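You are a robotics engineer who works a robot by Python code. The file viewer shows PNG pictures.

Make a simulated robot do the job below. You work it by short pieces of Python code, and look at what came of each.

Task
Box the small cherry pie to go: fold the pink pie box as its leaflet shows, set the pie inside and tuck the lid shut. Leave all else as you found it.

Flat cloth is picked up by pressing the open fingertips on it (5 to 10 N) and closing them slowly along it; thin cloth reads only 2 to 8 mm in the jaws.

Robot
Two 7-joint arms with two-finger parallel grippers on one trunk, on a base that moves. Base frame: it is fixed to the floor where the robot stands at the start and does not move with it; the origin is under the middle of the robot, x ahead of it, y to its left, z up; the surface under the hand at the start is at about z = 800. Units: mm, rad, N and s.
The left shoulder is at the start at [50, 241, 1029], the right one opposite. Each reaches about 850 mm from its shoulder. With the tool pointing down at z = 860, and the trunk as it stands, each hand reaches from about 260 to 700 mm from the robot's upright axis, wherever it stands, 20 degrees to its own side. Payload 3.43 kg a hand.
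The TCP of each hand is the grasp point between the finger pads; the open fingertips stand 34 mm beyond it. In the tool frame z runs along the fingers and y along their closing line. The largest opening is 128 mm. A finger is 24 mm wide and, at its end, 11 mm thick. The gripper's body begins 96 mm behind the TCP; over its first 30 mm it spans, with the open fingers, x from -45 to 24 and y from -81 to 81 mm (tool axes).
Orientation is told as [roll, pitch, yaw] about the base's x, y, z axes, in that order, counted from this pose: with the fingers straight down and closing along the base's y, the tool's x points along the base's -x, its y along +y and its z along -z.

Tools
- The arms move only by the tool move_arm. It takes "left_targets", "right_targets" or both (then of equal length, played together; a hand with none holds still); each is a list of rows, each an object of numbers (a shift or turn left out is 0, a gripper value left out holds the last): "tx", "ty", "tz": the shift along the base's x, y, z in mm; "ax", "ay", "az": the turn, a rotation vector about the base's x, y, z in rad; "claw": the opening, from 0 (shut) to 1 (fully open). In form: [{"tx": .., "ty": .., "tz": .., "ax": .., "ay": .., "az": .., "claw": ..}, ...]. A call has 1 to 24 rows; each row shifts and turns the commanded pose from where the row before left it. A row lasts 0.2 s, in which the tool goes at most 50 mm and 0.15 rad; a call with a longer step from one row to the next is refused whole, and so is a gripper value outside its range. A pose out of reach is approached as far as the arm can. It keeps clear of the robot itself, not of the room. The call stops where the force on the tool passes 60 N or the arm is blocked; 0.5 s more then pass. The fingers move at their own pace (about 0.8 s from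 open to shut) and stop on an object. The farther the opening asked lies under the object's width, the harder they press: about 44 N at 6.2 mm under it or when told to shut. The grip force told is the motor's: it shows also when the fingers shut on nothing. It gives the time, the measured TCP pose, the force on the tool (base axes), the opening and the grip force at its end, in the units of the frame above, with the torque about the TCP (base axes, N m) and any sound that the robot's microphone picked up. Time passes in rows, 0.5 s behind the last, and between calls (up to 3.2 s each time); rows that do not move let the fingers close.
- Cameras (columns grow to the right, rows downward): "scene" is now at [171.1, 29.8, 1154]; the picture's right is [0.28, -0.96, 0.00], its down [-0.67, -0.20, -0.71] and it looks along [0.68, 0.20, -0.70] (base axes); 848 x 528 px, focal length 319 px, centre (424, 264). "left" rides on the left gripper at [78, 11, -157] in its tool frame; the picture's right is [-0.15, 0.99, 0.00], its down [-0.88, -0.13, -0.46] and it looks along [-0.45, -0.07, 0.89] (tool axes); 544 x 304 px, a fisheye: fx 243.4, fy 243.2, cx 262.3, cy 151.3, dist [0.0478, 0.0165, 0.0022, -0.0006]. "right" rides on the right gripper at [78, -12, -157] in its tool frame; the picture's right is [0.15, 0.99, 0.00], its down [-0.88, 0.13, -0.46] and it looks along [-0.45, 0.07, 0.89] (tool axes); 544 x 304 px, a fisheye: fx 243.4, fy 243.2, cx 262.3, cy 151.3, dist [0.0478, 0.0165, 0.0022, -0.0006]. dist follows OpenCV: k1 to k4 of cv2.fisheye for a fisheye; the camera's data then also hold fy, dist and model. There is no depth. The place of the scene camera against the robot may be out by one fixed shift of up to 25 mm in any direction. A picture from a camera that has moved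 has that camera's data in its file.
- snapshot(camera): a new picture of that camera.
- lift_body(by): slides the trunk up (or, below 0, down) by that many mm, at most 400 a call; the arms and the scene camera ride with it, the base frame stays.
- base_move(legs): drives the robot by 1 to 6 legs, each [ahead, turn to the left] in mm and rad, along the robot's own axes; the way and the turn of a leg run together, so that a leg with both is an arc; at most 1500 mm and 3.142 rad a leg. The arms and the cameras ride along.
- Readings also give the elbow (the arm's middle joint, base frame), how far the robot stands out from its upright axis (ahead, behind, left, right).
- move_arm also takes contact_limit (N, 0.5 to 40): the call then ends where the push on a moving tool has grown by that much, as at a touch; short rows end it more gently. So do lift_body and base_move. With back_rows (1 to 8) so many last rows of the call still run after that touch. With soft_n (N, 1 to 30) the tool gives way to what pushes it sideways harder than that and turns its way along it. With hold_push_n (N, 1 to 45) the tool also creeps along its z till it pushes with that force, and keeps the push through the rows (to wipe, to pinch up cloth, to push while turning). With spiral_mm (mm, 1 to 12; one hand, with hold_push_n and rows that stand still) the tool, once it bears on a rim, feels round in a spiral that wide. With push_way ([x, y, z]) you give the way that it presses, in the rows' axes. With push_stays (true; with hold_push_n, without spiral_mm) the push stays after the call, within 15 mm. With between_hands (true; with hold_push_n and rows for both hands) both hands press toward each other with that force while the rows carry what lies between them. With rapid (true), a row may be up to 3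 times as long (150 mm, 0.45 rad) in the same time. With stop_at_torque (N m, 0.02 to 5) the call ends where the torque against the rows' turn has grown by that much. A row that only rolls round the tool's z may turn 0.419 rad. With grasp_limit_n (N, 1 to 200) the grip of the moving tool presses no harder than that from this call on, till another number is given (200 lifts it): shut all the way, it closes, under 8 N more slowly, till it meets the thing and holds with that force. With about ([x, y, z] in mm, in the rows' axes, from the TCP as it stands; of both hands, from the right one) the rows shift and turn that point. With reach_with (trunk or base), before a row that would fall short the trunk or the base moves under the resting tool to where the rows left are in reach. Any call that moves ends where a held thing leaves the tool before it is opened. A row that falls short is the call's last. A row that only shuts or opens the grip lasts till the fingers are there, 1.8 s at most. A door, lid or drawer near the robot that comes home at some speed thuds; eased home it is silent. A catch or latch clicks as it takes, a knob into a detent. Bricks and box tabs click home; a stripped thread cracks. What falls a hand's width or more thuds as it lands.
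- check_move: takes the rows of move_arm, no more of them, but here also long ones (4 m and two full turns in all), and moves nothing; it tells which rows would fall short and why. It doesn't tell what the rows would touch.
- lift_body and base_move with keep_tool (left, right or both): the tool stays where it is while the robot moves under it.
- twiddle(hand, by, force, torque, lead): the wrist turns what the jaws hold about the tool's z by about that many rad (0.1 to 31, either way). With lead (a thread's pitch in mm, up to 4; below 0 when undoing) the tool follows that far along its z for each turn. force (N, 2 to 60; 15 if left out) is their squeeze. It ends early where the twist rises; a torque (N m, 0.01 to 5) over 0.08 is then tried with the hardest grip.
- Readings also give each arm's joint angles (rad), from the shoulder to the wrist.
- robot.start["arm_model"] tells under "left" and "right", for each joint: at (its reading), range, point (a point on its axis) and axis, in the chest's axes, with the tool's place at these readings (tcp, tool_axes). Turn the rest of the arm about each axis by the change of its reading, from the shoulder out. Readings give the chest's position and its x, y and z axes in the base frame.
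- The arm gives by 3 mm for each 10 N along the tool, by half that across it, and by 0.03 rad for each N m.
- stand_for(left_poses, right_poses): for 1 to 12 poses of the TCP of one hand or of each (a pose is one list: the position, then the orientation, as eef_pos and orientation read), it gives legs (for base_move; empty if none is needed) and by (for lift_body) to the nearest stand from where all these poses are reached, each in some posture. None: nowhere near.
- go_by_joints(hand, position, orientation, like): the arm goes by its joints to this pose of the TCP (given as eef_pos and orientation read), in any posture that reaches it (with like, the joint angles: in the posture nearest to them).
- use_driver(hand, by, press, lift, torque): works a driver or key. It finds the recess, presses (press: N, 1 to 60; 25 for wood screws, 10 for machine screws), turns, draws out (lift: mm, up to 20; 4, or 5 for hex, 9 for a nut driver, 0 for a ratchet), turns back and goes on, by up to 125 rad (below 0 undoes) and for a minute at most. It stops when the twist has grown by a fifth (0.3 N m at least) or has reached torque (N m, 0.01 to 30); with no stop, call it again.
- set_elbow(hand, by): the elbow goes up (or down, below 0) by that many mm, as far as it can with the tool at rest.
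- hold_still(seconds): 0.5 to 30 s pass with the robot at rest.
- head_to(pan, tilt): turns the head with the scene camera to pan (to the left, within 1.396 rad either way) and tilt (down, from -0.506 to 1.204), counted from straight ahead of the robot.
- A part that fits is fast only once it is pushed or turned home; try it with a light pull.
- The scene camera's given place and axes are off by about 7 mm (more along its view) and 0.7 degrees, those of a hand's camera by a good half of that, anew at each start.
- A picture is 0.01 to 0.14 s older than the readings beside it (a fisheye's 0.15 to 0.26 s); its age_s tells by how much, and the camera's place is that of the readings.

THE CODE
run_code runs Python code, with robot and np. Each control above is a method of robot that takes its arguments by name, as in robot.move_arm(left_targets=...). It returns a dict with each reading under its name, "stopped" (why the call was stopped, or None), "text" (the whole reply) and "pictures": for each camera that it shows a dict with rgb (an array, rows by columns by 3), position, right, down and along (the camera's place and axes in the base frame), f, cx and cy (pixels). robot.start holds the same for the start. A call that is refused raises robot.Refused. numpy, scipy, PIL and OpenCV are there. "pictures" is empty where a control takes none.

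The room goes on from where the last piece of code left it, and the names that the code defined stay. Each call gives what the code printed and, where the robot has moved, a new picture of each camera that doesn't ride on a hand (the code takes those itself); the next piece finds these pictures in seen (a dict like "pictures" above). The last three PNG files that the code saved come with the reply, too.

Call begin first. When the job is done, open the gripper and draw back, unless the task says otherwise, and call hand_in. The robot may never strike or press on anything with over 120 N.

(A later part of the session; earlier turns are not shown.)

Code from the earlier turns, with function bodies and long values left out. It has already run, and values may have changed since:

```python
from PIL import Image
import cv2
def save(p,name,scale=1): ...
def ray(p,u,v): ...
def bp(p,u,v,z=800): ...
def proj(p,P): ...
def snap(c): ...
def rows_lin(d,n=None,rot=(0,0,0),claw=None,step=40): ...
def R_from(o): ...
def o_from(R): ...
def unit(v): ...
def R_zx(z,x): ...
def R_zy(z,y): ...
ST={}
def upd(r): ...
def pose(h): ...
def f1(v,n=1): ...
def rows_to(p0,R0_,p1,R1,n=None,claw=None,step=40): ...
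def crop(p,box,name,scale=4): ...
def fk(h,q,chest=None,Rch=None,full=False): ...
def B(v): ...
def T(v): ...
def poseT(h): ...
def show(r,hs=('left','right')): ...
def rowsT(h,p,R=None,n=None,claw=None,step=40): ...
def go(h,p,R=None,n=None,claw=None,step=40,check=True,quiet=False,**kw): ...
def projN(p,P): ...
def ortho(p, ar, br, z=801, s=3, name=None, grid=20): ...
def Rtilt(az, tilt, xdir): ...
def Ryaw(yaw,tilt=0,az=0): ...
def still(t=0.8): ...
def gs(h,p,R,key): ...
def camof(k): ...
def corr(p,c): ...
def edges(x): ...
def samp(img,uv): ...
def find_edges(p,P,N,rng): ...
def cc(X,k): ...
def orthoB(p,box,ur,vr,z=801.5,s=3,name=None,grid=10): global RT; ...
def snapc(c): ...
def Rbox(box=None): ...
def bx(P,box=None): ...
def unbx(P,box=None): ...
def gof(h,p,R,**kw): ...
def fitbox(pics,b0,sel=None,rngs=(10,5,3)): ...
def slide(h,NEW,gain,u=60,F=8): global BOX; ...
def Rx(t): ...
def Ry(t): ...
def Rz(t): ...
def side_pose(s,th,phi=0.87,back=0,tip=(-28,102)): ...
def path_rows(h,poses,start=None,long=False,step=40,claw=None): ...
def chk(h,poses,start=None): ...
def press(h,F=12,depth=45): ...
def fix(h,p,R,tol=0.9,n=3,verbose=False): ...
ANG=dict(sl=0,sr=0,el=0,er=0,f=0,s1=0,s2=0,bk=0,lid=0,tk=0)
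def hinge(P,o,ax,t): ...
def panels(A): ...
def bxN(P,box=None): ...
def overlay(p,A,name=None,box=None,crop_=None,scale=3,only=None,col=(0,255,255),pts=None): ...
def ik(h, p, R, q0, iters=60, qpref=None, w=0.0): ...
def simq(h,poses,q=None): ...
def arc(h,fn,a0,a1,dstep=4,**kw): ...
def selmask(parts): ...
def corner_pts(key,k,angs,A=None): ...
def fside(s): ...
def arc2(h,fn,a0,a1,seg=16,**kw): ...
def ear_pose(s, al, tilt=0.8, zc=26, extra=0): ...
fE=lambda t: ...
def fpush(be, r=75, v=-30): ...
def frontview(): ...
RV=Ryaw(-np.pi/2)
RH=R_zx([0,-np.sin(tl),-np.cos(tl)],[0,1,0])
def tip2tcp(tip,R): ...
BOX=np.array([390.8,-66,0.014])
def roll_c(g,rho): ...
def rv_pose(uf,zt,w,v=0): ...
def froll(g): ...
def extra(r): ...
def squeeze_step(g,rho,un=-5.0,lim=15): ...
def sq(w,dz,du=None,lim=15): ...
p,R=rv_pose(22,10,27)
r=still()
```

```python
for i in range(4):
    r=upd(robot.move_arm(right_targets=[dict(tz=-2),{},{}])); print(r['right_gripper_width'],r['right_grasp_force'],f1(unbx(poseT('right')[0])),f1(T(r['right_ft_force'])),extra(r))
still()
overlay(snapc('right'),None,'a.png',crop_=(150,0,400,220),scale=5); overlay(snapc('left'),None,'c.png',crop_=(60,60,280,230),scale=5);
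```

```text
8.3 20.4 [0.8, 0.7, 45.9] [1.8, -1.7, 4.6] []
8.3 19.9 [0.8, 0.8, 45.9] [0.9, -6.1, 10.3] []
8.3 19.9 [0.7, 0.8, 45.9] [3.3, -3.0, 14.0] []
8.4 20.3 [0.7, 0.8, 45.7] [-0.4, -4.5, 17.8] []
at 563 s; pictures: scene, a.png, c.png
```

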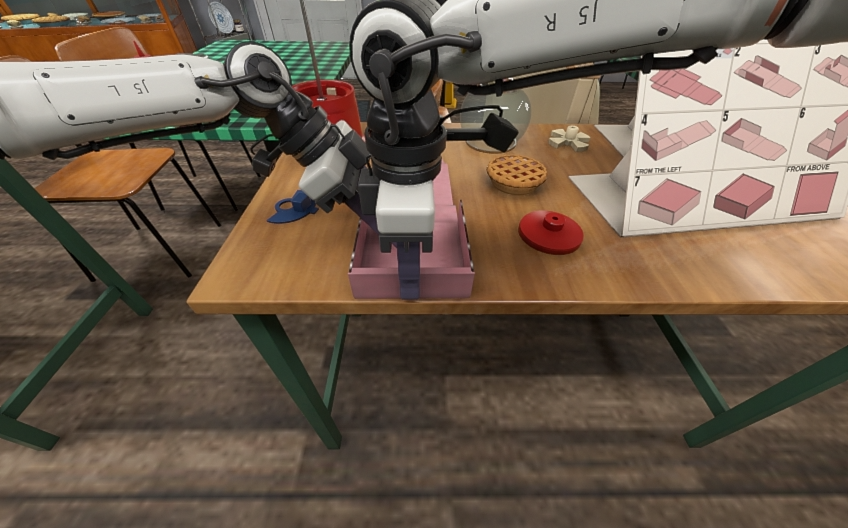

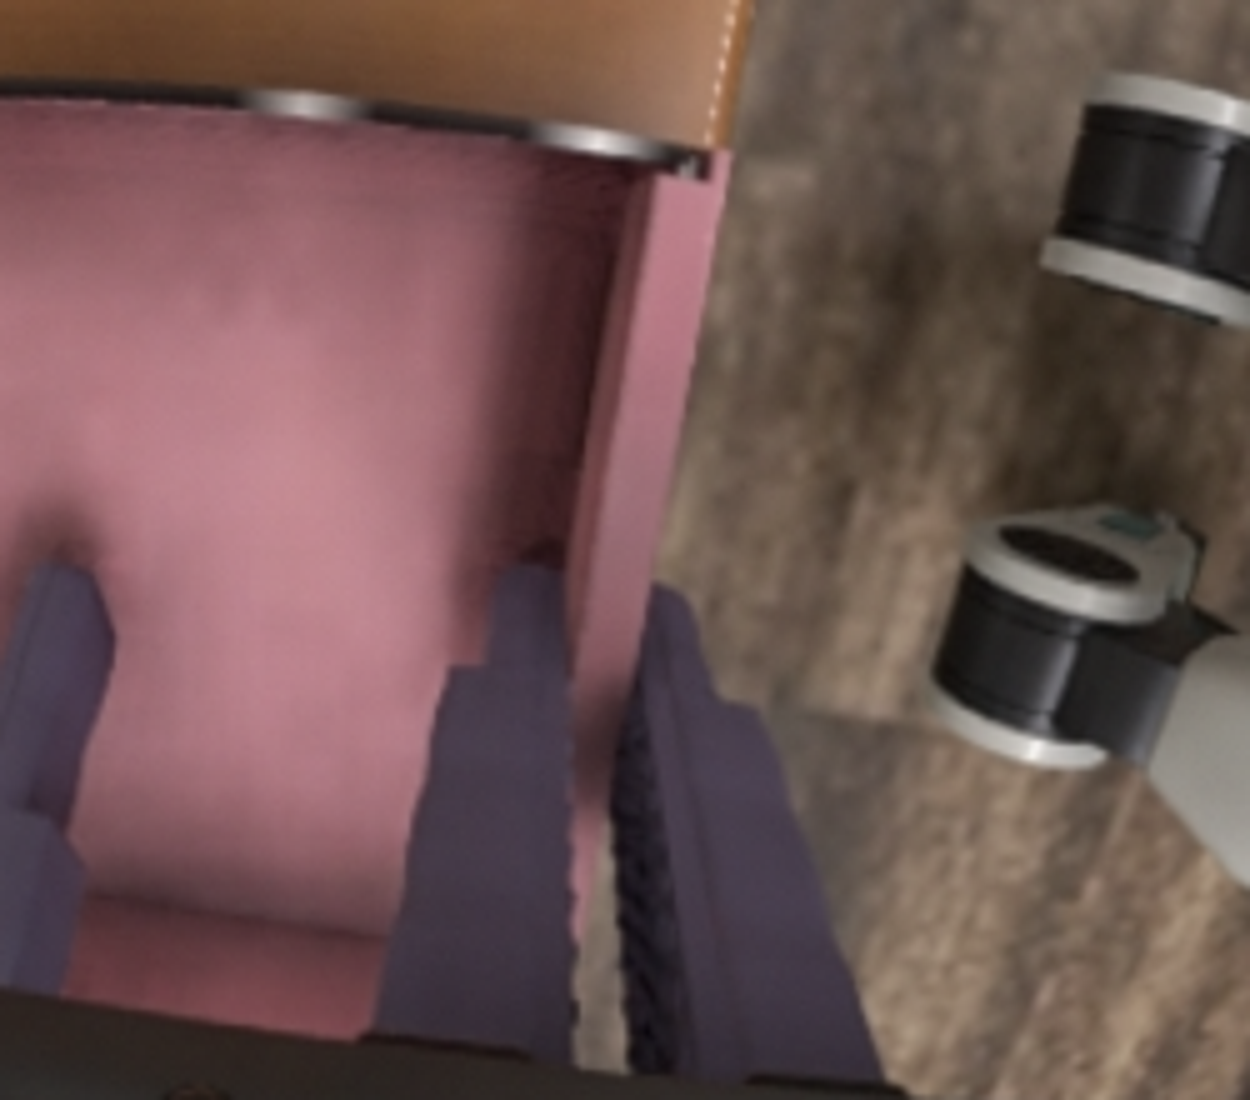

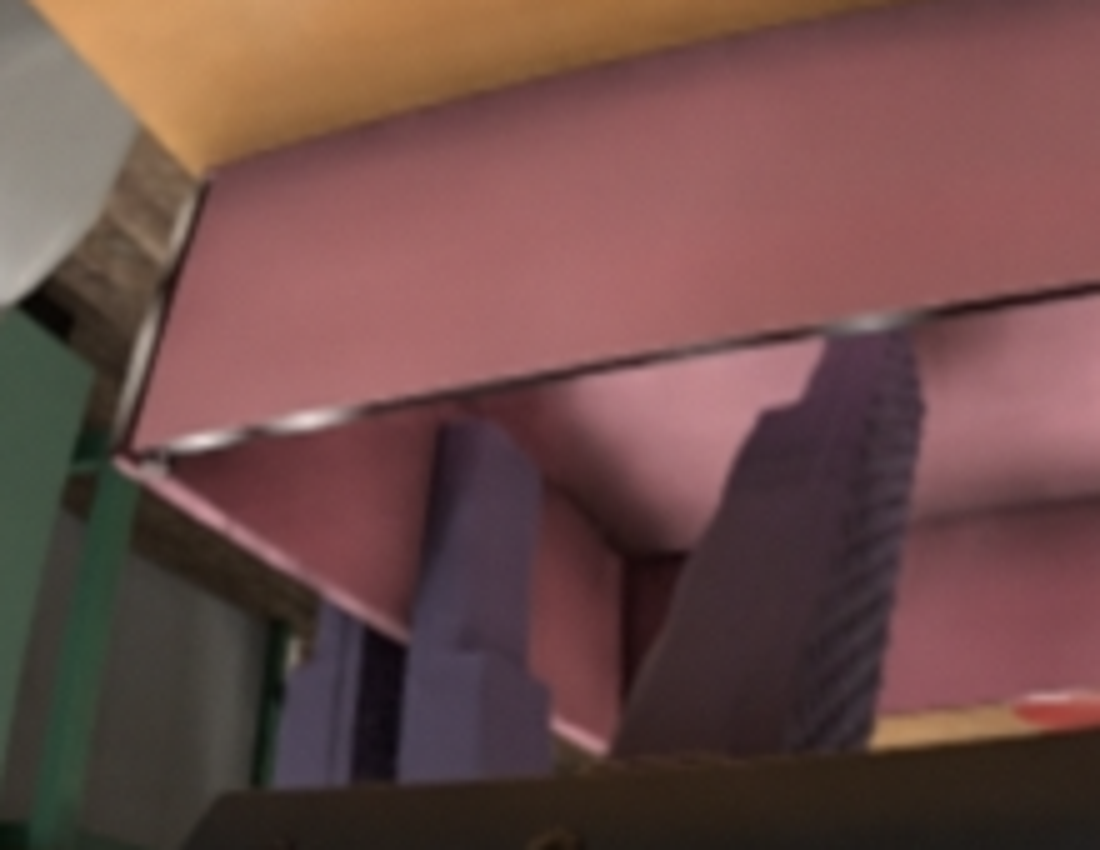

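```python
r=upd(robot.move_arm(right_targets=[dict(tz=3.5),dict(tz=3.5),{},{}])); print(r['right_gripper_width'],r['right_grasp_force'],f1(unbx(poseT('right')[0])),f1(T(r['right_ft_force'])),extra(r))
for lim in (10,5):
    r=upd(robot.move_arm(right_targets=[{}]*6,grasp_limit_n=lim)); print(r['right_gripper_width'],r['right_grasp_force'],f1(unbx(poseT('right')[0])),f1(T(r['right_ft_force'])),extra(r))
still()
overlay(snapc('right'),None,'a.png',crop_=(150,0,400,220),scale=5); overlay(snapc('left'),None,'c.png',crop_=(60,60,280,230),scale=5);
```

```text
8.4 20.6 [0.7, 0.8, 45.6] [1.1, -1.7, 4.5] []
8.9 9.9 [0.6, 2.0, 45.6] [3.0, -1.2, 1.7] []
9.0 5.4 [0.7, 2.0, 45.6] [2.5, -0.8, 2.9] []
at 567 s; pictures: scene, a.png, c.png
```

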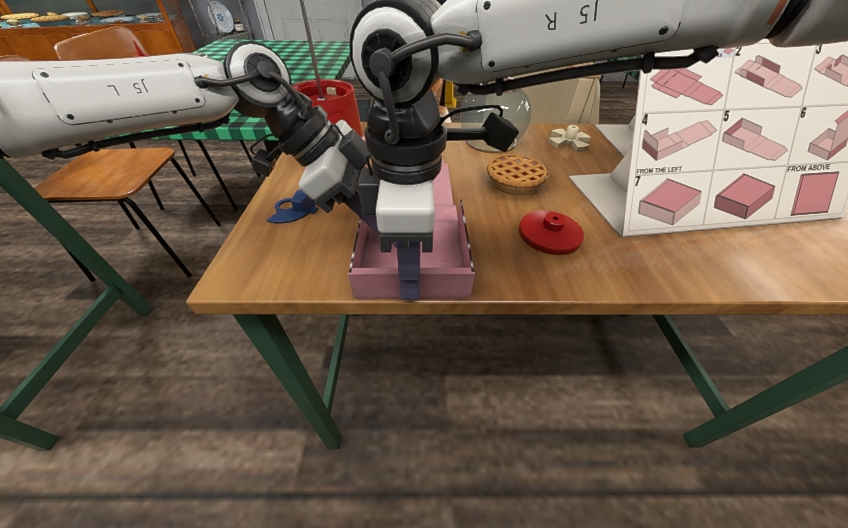

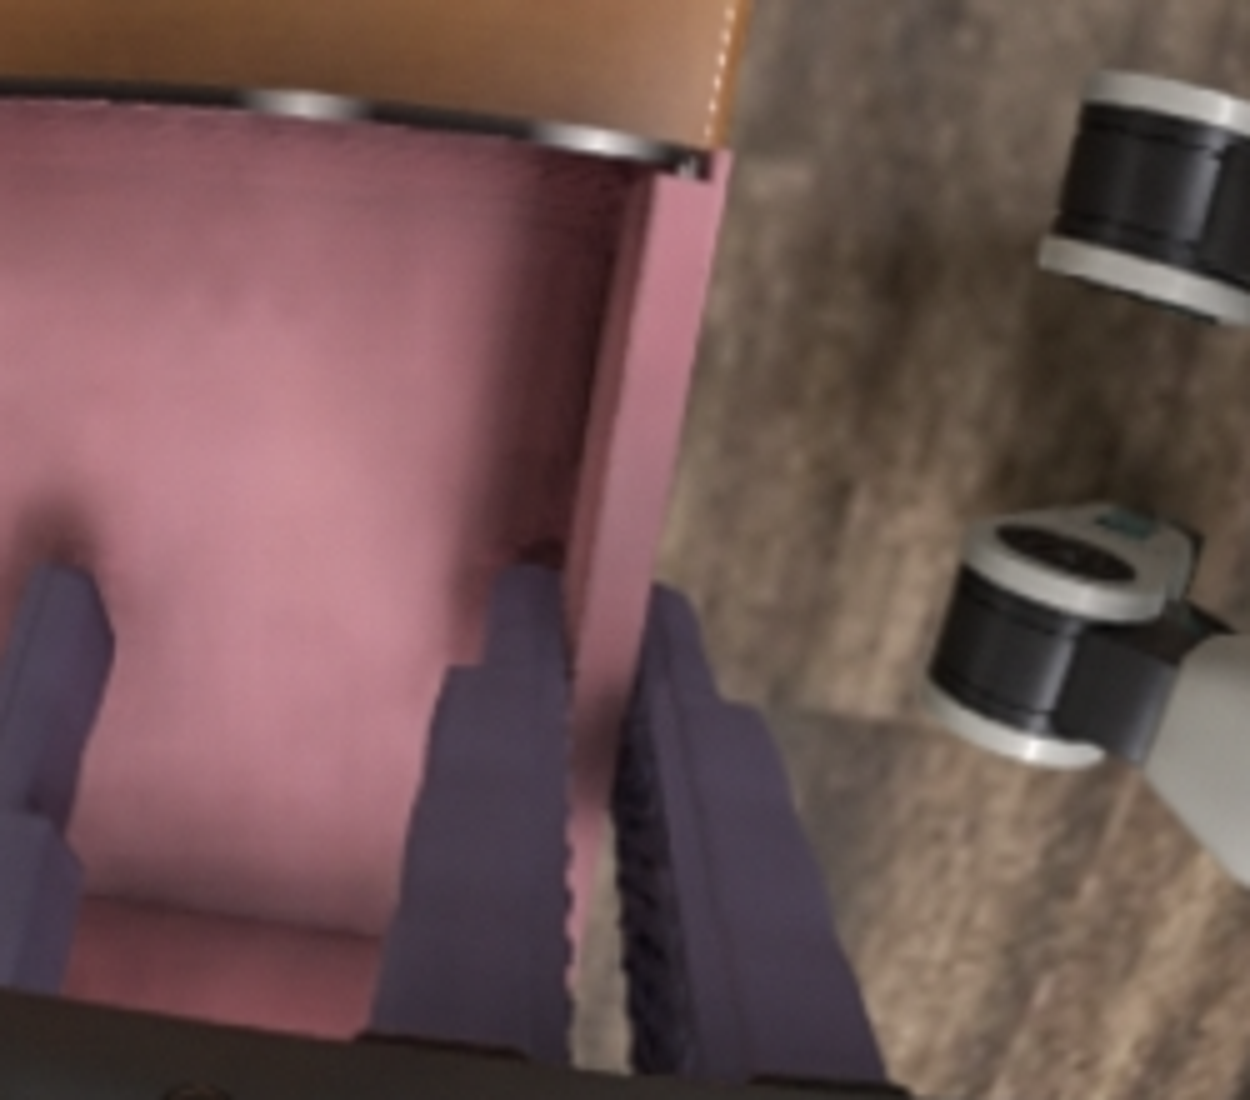

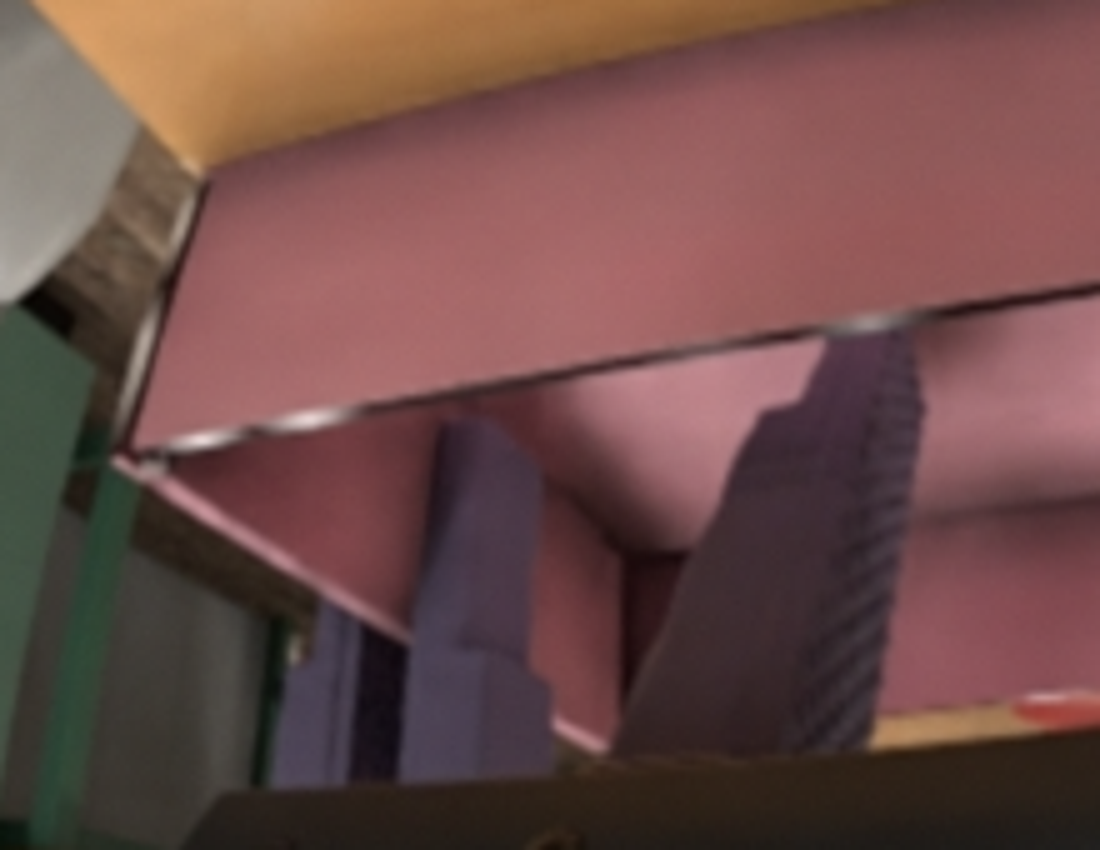

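```python
r=upd(robot.move_arm(right_targets=[dict(claw=30/128)]+[{}]*4,grasp_limit_n=30)); print(extra(r)); still(0.5)
overlay(snapc('left'),None,'c.png',crop_=(60,60,280,230),scale=5);
r=upd(robot.move_arm(right_targets=rows_lin([0,0,70],n=4))); print(extra(r))
# right camera beyond the wall, looking back at it
Rl=Rbox()@R_zx([0.0,0.25,-1],[1,-0.5,0])
pp=bx([-20,-30,95])
if chk('right',[(pp,Rl)]): go('right',pp,Rl,claw=0.8)
still(); save(snapc('right'),'a.png',3)
```

```text
[]
[]
every row is in reach
t=573.0 stopped=None chest z 1033.0
 right T-pos [370.0, -95.9, 896.1] z[0.0, 0.24, -0.97] y[-0.42, -0.88, -0.22] F [0.7, 0.1, -0.3] Tq [0.01, 0.01, 0.01] w 102.2 g 0.0
    q [1.899, 0.492, -1.677, 1.796, -1.208, 1.319, 1.712] elbow [268.0, -437.0, 1121.0]
at 574 s; pictures: scene, c.png, a.png
```

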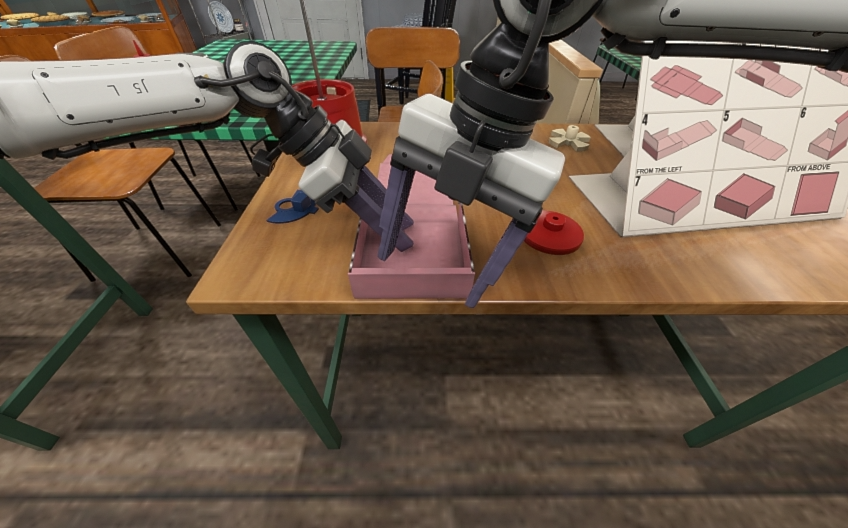

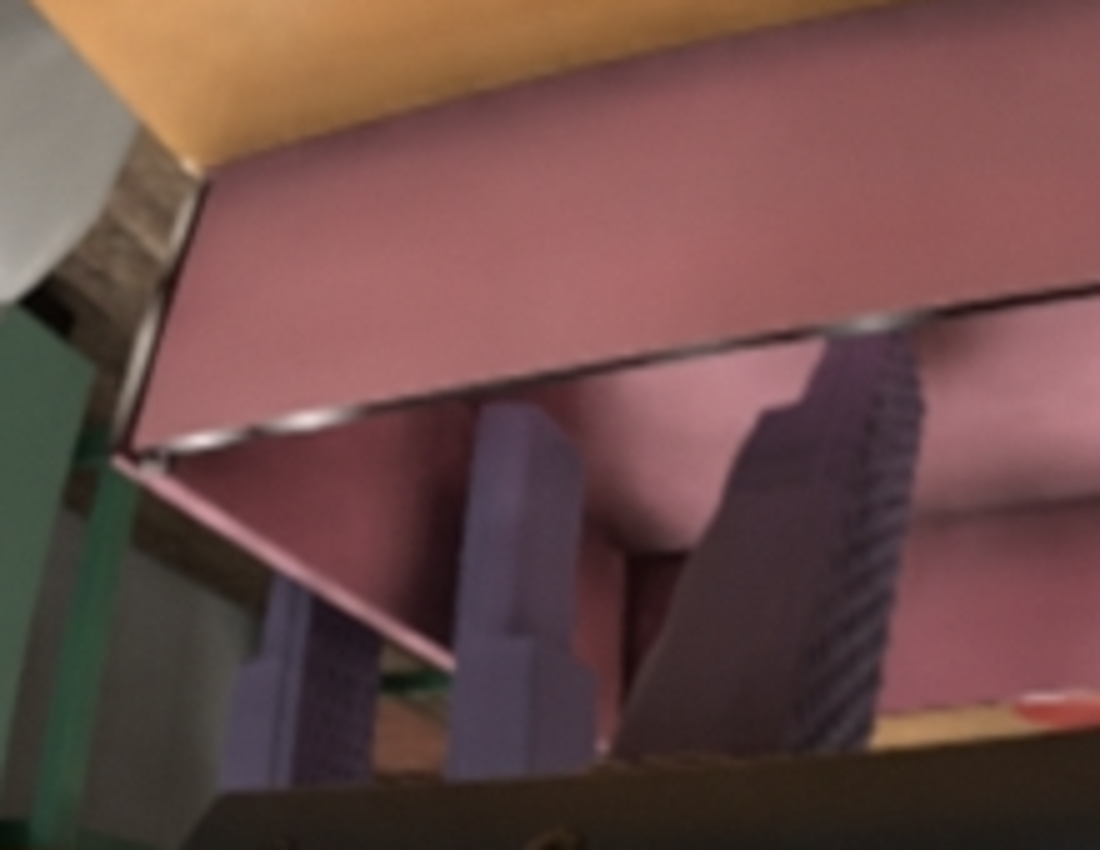

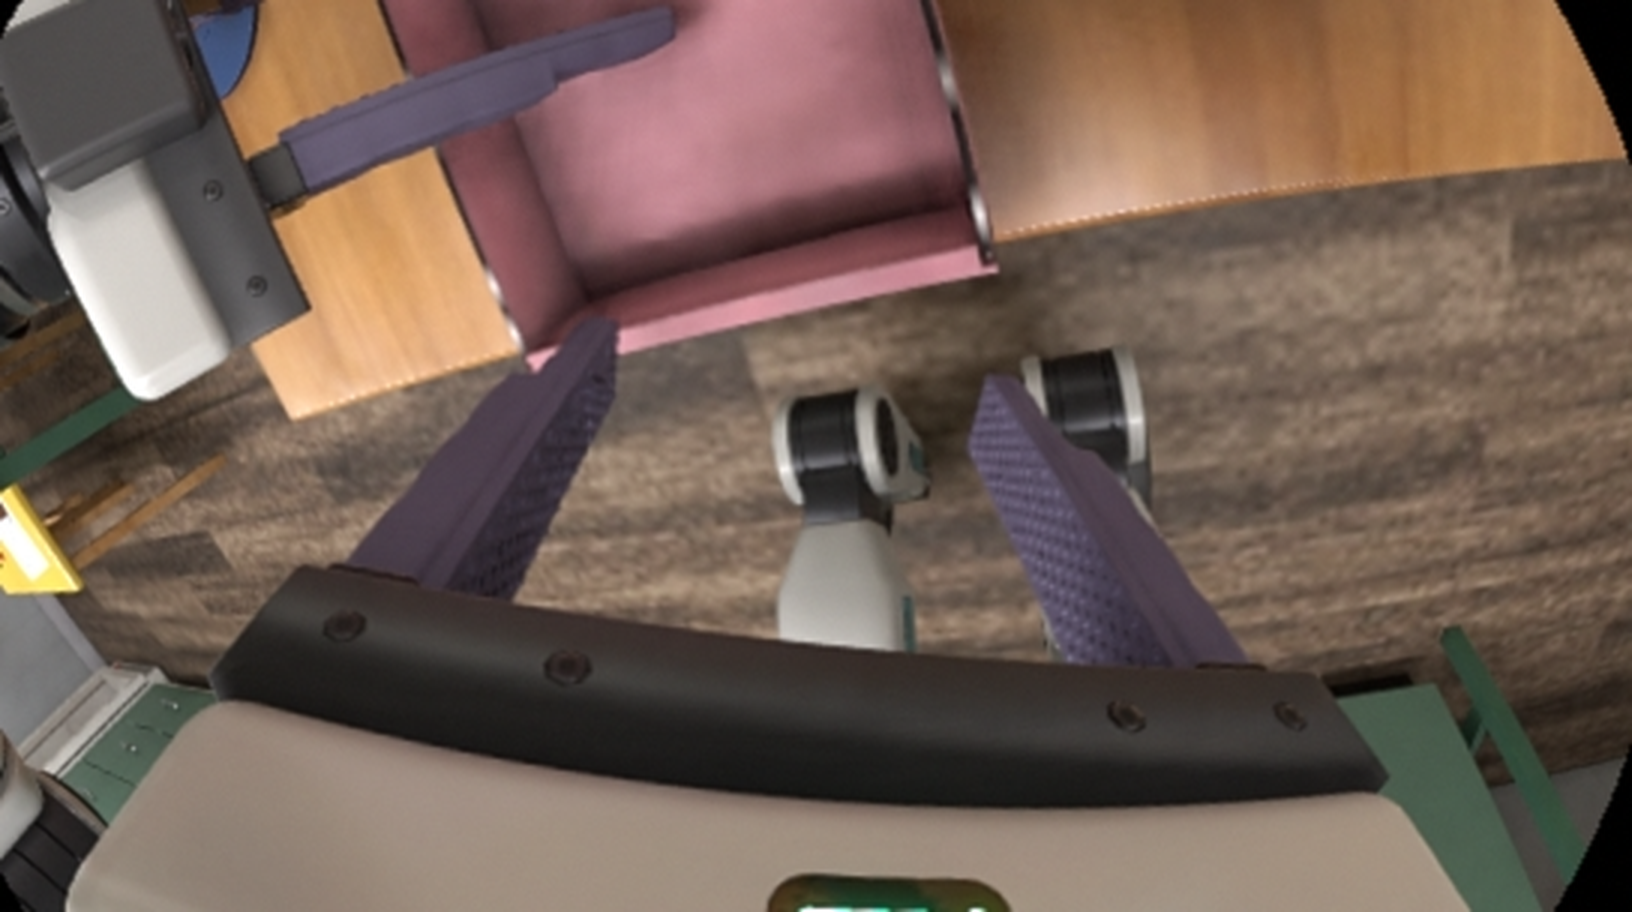

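```python
print([ (k,ST[k]) for k in ST if k not in robot.start])
p0,Rc=poseT('right'); go('right',bx([-60,-170,150]),Rbox()@Ryaw(0,0.2),quiet=True)
upd(robot.move_arm(left_targets=rows_lin([0,0,75],n=5)))
# look from the back: tool leaning so the camera is low and far
Rl=Rbox()@R_zx([-0.25,-0.25,-1],[1,0,0])
pp=bx([45,5,100])
for R_ in (Rl,):
    if chk('left',[(pp,R_)]): go('left',pp,R_,claw=1.0)
still(); pl=snapc('left'); save(pl,'a.png',3)
```

```text
[("right joints allow a turn about the tool's z of", [1.92, -4.712]), ('left_mean force', [-0.72, 1.13, 18.73]), ('right_mean force', [0.34, 0.01, 0.11]), ('stopped in row 7 (right hand)', "the force on the tool changed by as much as was asked; the commanded pose now lies on the row's line, as far along as the tool got"), ('stopped in row 12 (right hand)', "the force on the tool changed by as much as was asked; the commanded pose now lies on the row's line, as far along as the tool got"), ("left joints allow a turn about the tool's z of", [5.236, -1.222]), ('stopped in row 5 (right hand)', 'the held thing left the tool; the commanded pose is now the measured one'), ('stopped in row 14 (right hand)', "the force on the tool changed by as much as was asked; the commanded pose now lies on the row's line, as far along as the tool got"), ('stopped in row 8 (right hand)', "the force on the tool changed by as much as was asked; the commanded pose now lies on the row's line, as far along as the tool got"), ('right_still pressing with', 18), ('left hand out of reach, approached as far as the arm can', 'row 1 (row 1: joint 3, 7 at its end (1 is at the shoulder); short by 8.0 mm and 0.017 rad)'), ('stopped in row 6 (left hand)', 'the held thing left the tool; the commanded pose is now the measured one'), ('stopped in row 10 (left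 hand)', "the force on the tool changed by as much as was asked; the commanded pose now lies on the row's line, as far along as the tool got"), ('left_still pressing with', 18), ('stopped in row 6 (right hand)', 'the held thing left the tool; the commanded pose is now the measured one'), ('stopped in row 11 (left hand)', "the force on the tool changed by as much as was asked; the commanded pose now lies on the row's line, as far along as the tool got")]
every row is in reach
t=579.8 stopped=None chest z 1033.3
 left T-pos [435.7, -59.0, 901.6] z[-0.24, -0.24, -0.94] y[0.01, -0.97, 0.24] F [0.3, 0.2, 0.4] Tq [0.0, -0.02, -0.02] w 128.0 g 0.1
    q [1.744, 0.229, -1.559, 1.168, -1.1, 1.625, 0.96] elbow [301.0, 224.0, 1086.0]
at 581 s; pictures: scene, a.png
```

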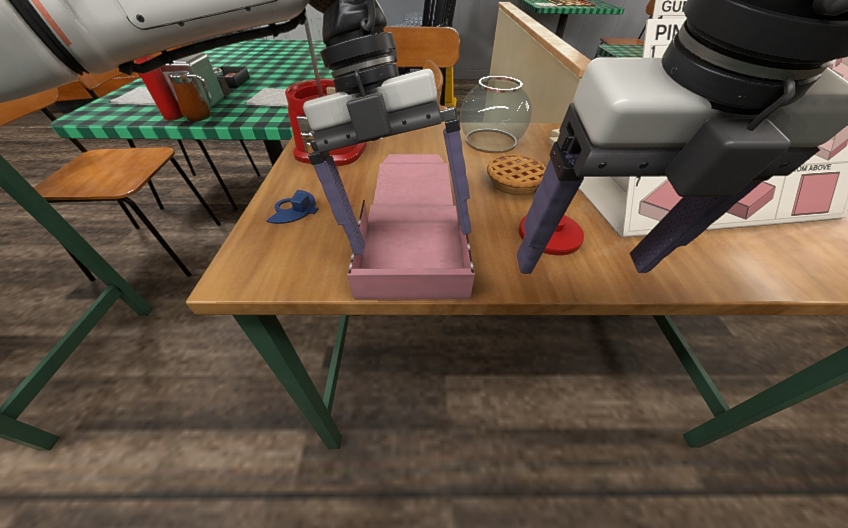

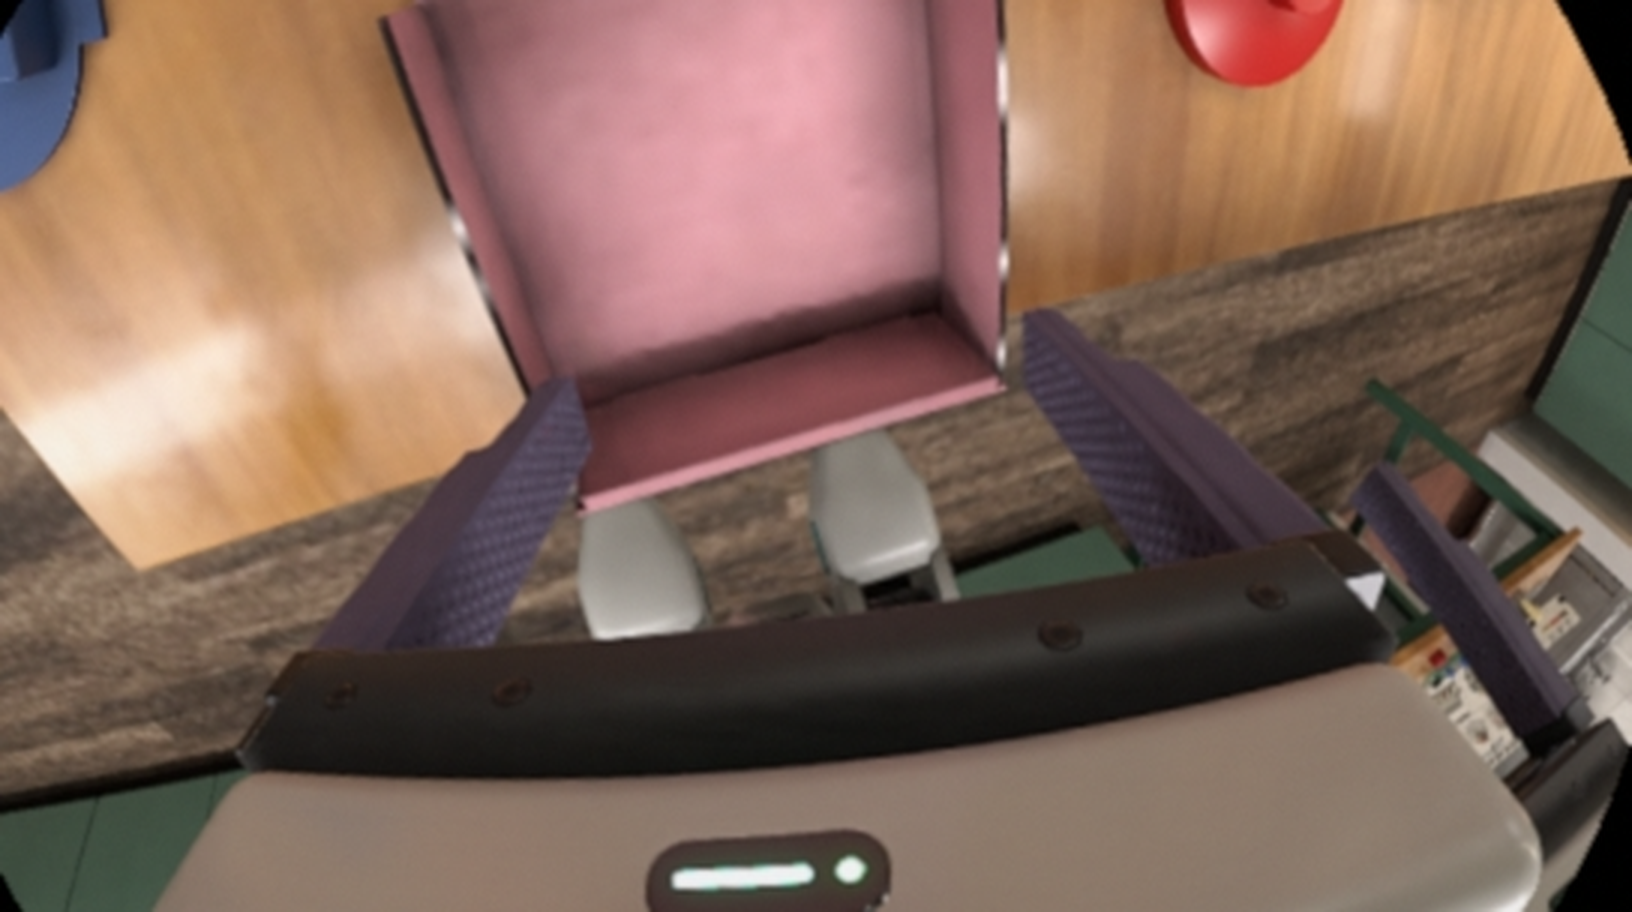

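```python
def avgsnap(c,n=6):
    ps=[]
    for i in range(n):
        ps.append(snapc(c)); 
    p=dict(ps[0]); p['rgb']=np.mean([q['rgb'] for q in ps],0).astype(np.uint8); return p
def plane_view(p,o,e1,e2,r1,r2,s=8,gamma=1.0,gain=1.0):
    a=np.arange(r1[0],r1[1],1/s); b=np.arange(r2[1],r2[0],-1/s); aa,bb=np.meshgrid(a,b)
    P=np.array(o)+aa[...,None]*np.array(e1)+bb[...,None]*np.array(e2)
    uv=projN(p,bxN(P.reshape(-1,3)).reshape(P.shape)).astype(np.float32)
    im=cv2.remap(p['rgb'],uv[...,0]-0.5,uv[...,1]-0.5,cv2.INTER_CUBIC)
    im=np.clip(255*gain*(im/255.)**gamma,0,255).astype(np.uint8); im=np.ascontiguousarray(im)
    for y in range(int(np.ceil(r2[0]/5))*5,int(r2[1]),5):
        yy=int((r2[1]-y)*s); cv2.line(im,(0,yy),(12,yy),(0,255,255),1); cv2.putText(im,str(y),(14,yy+4),0,0.4,(0,255,255),1)
    for x in range(int(np.ceil(r1[0]/10))*10,int(r1[1]),10):
        xx=int((x-r1[0])*s); cv2.line(im,(xx,0),(xx,10),(0,255,255),1); cv2.putText(im,str(x),(xx-8,22),0,0.4,(0,255,255),1)
    return im
Image.fromarray(plane_view(pl,[5.5,0,0],[0,1,0],[0,0,1],(-85,85),(-15,65),gain=1.7)).save('a.png')
```

```text
at 581 s; pictures: a.png
```

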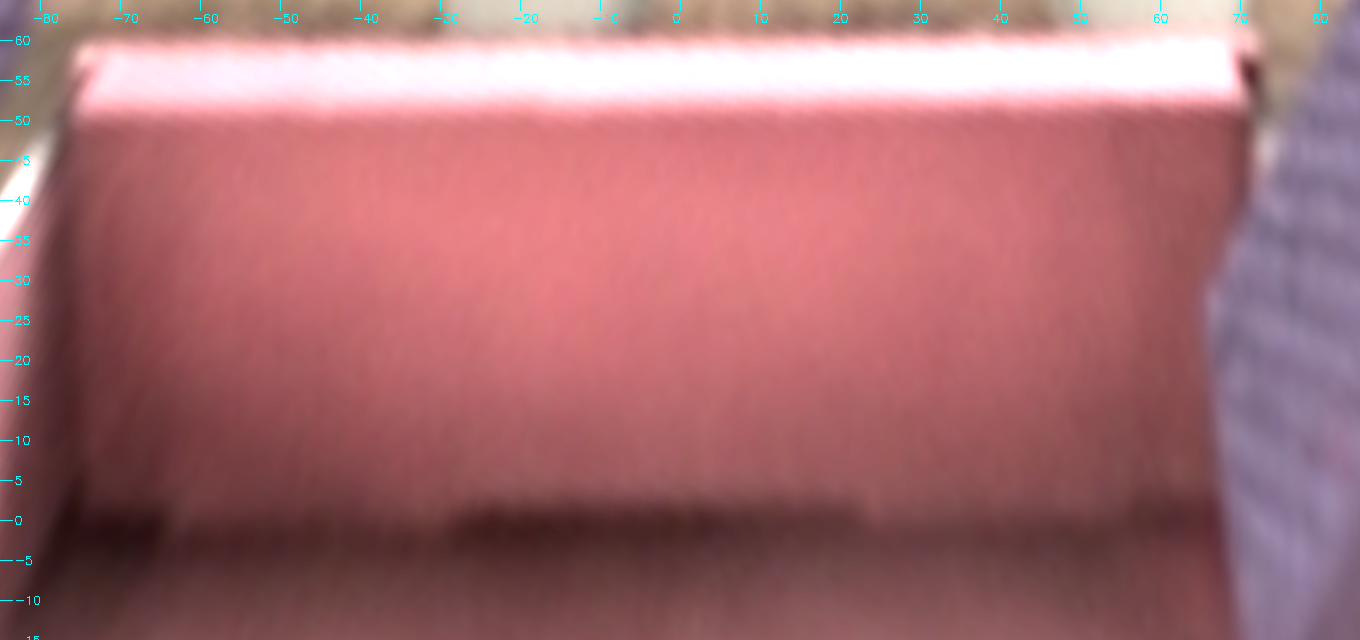

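```python
ps=snapc('scene'); b=fitbox([ps],BOX,selmask(['bk','lid','tk']))
go('left',bx(tip2tcp([114,5,110],RH)),Rbox()@RH,claw=40/128,quiet=True)
gof('left',bx(tip2tcp([114,5,22],RH)),Rbox()@RH)
press('left',15,24)
go('right',bx([0,0,135]),Rbox()@RV,claw=0,quiet=True); gof('right',bx([1,0,97]),Rbox()@RV)
r=upd(robot.move_arm(right_targets=rows_lin([0,0,-16],n=16),contact_limit=2.5)); print(f1(unbx(poseT('right')[0])),r['stopped'])
for i in range(7):
    r=upd(robot.move_arm(right_targets=[dict(tz=-2),{},{}])); print(f1(unbx(poseT('right')[0])),f1(T(r['right_ft_force'])),extra(r))
overlay(snapc('left'),None,'c.png',crop_=(60,60,280,230),scale=5);
```

```text
box [390.81, -66.753, 0.013] [28] 0.11
left err [0.0, 0.2, 0.2]
t=589.4 stopped=None chest z 1027.6
 left T-pos [505.2, -40.9, 836.9] z[0.01, -0.58, -0.81] y[1.0, 0.02, 0.0] F [-3.2, 2.7, 15.4] Tq [-0.03, 0.18, -0.01] w 40.3 g 0.0
    q [1.648, 0.48, -1.698, 1.302, -1.014, 1.063, 2.26] elbow [283.0, 301.0, 1050.0]
right err [-0.3, -0.7, 1.0]
[1.8, 0.1, 86.5] stopped in row 15 (right hand): the force on the tool changed by as much as was asked; the commanded pose now lies on the row's line, as far along as the tool got
[1.8, 0.1, 86.0] [-0.5, -1.5, 5.6] ['heard: click, click']
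[1.8, 0.1, 86.6] [-0.9, -1.4, 6.9] []
[1.8, 0.1, 86.4] [-0.9, -2.1, 10.7] []
[1.8, 0.1, 86.3] [-1.3, -2.2, 13.6] []
[1.7, 0.2, 86.1] [0.0, -1.9, 17.9] []
[1.8, -0.4, 84.8] [-1.0, -3.7, 22.3] []
[1.8, -0.4, 84.7] [-0.7, -3.4, 24.7] []
at 604 s; pictures: scene, c.png
```

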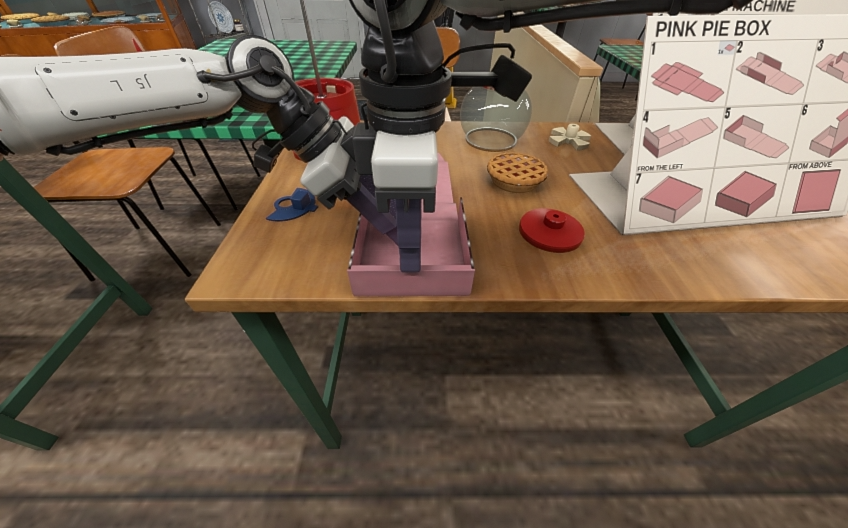

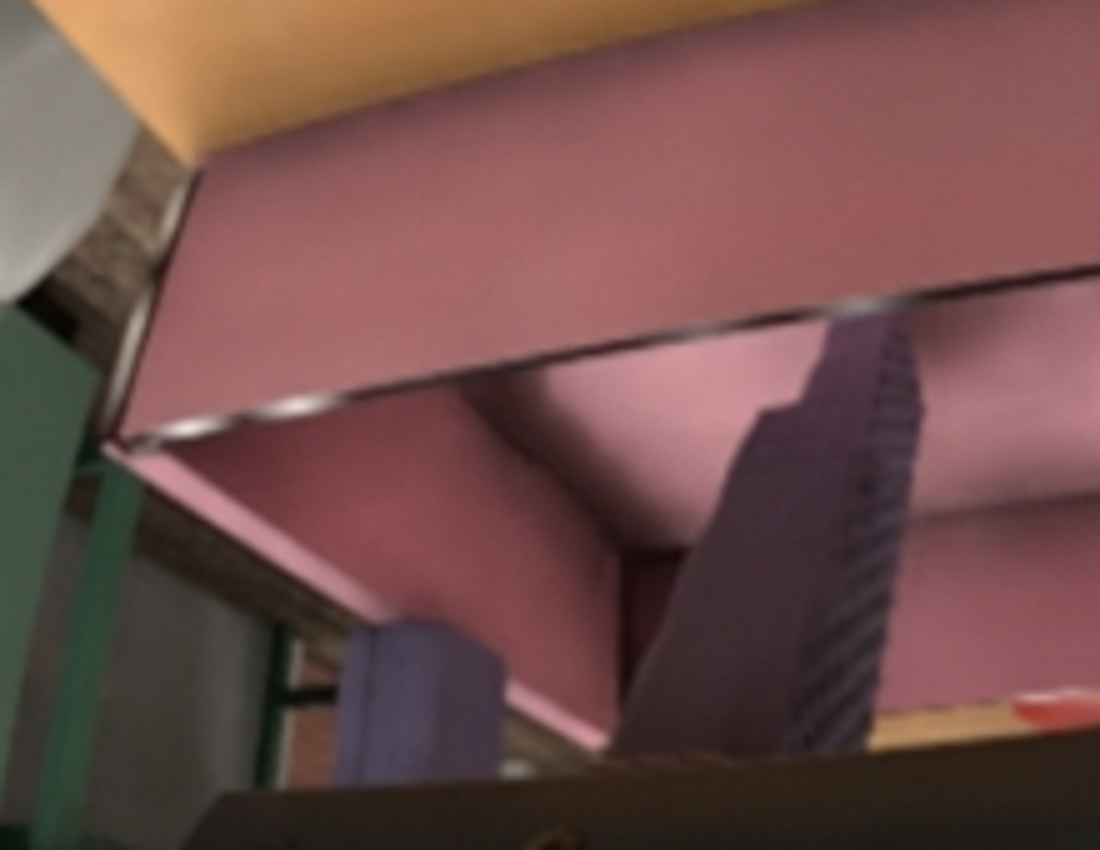

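```python
r=upd(robot.move_arm(right_targets=rows_lin([0,0,15],n=3)+rows_lin([0,0,45],n=2))); print(extra(r))
go('right',bx([-40,-190,150]),Rbox()@Ryaw(-0.3,0.2),quiet=True)
upd(robot.move_arm(left_targets=rows_lin([0,0,75],n=5)))
Rl=Rbox()@R_zx([-0.25,-0.25,-1],[1,0,0]); go('left',bx([45,5,100]),Rl,claw=1.0,quiet=True)
still(); pl=snapc('left'); Image.fromarray(plane_view(pl,[5.5,0,0],[0,1,0],[0,0,1],(-85,85),(-15,65),gain=1.7)).save('a.png')
go('left',bx([60,10,130]),Rbox()@Ryaw(0,0.3),quiet=True); still(); pl=snapc('left')
ps=snapc('scene'); b=fitbox([ps],BOX,selmask(['bk','lid','tk']))
A=dict(ANG,sl=90,sr=90,er=90,el=90,f=90,s1=90,s2=90)
overlay(pl,A,'b.png',scale=3,box=b,only=['base','sl','sr','f','sp','bk']);overlay(ps,A,'c.png',box=b,crop_=(300,130,540,330),scale=5,only=['base','sl','sr','f','sp','bk','lid','tk']);
```

```text
[]
box [388.208, -66.792, 0.012] [33] 0.1
at 616 s; pictures: scene, a.png, b.png, c.png
```

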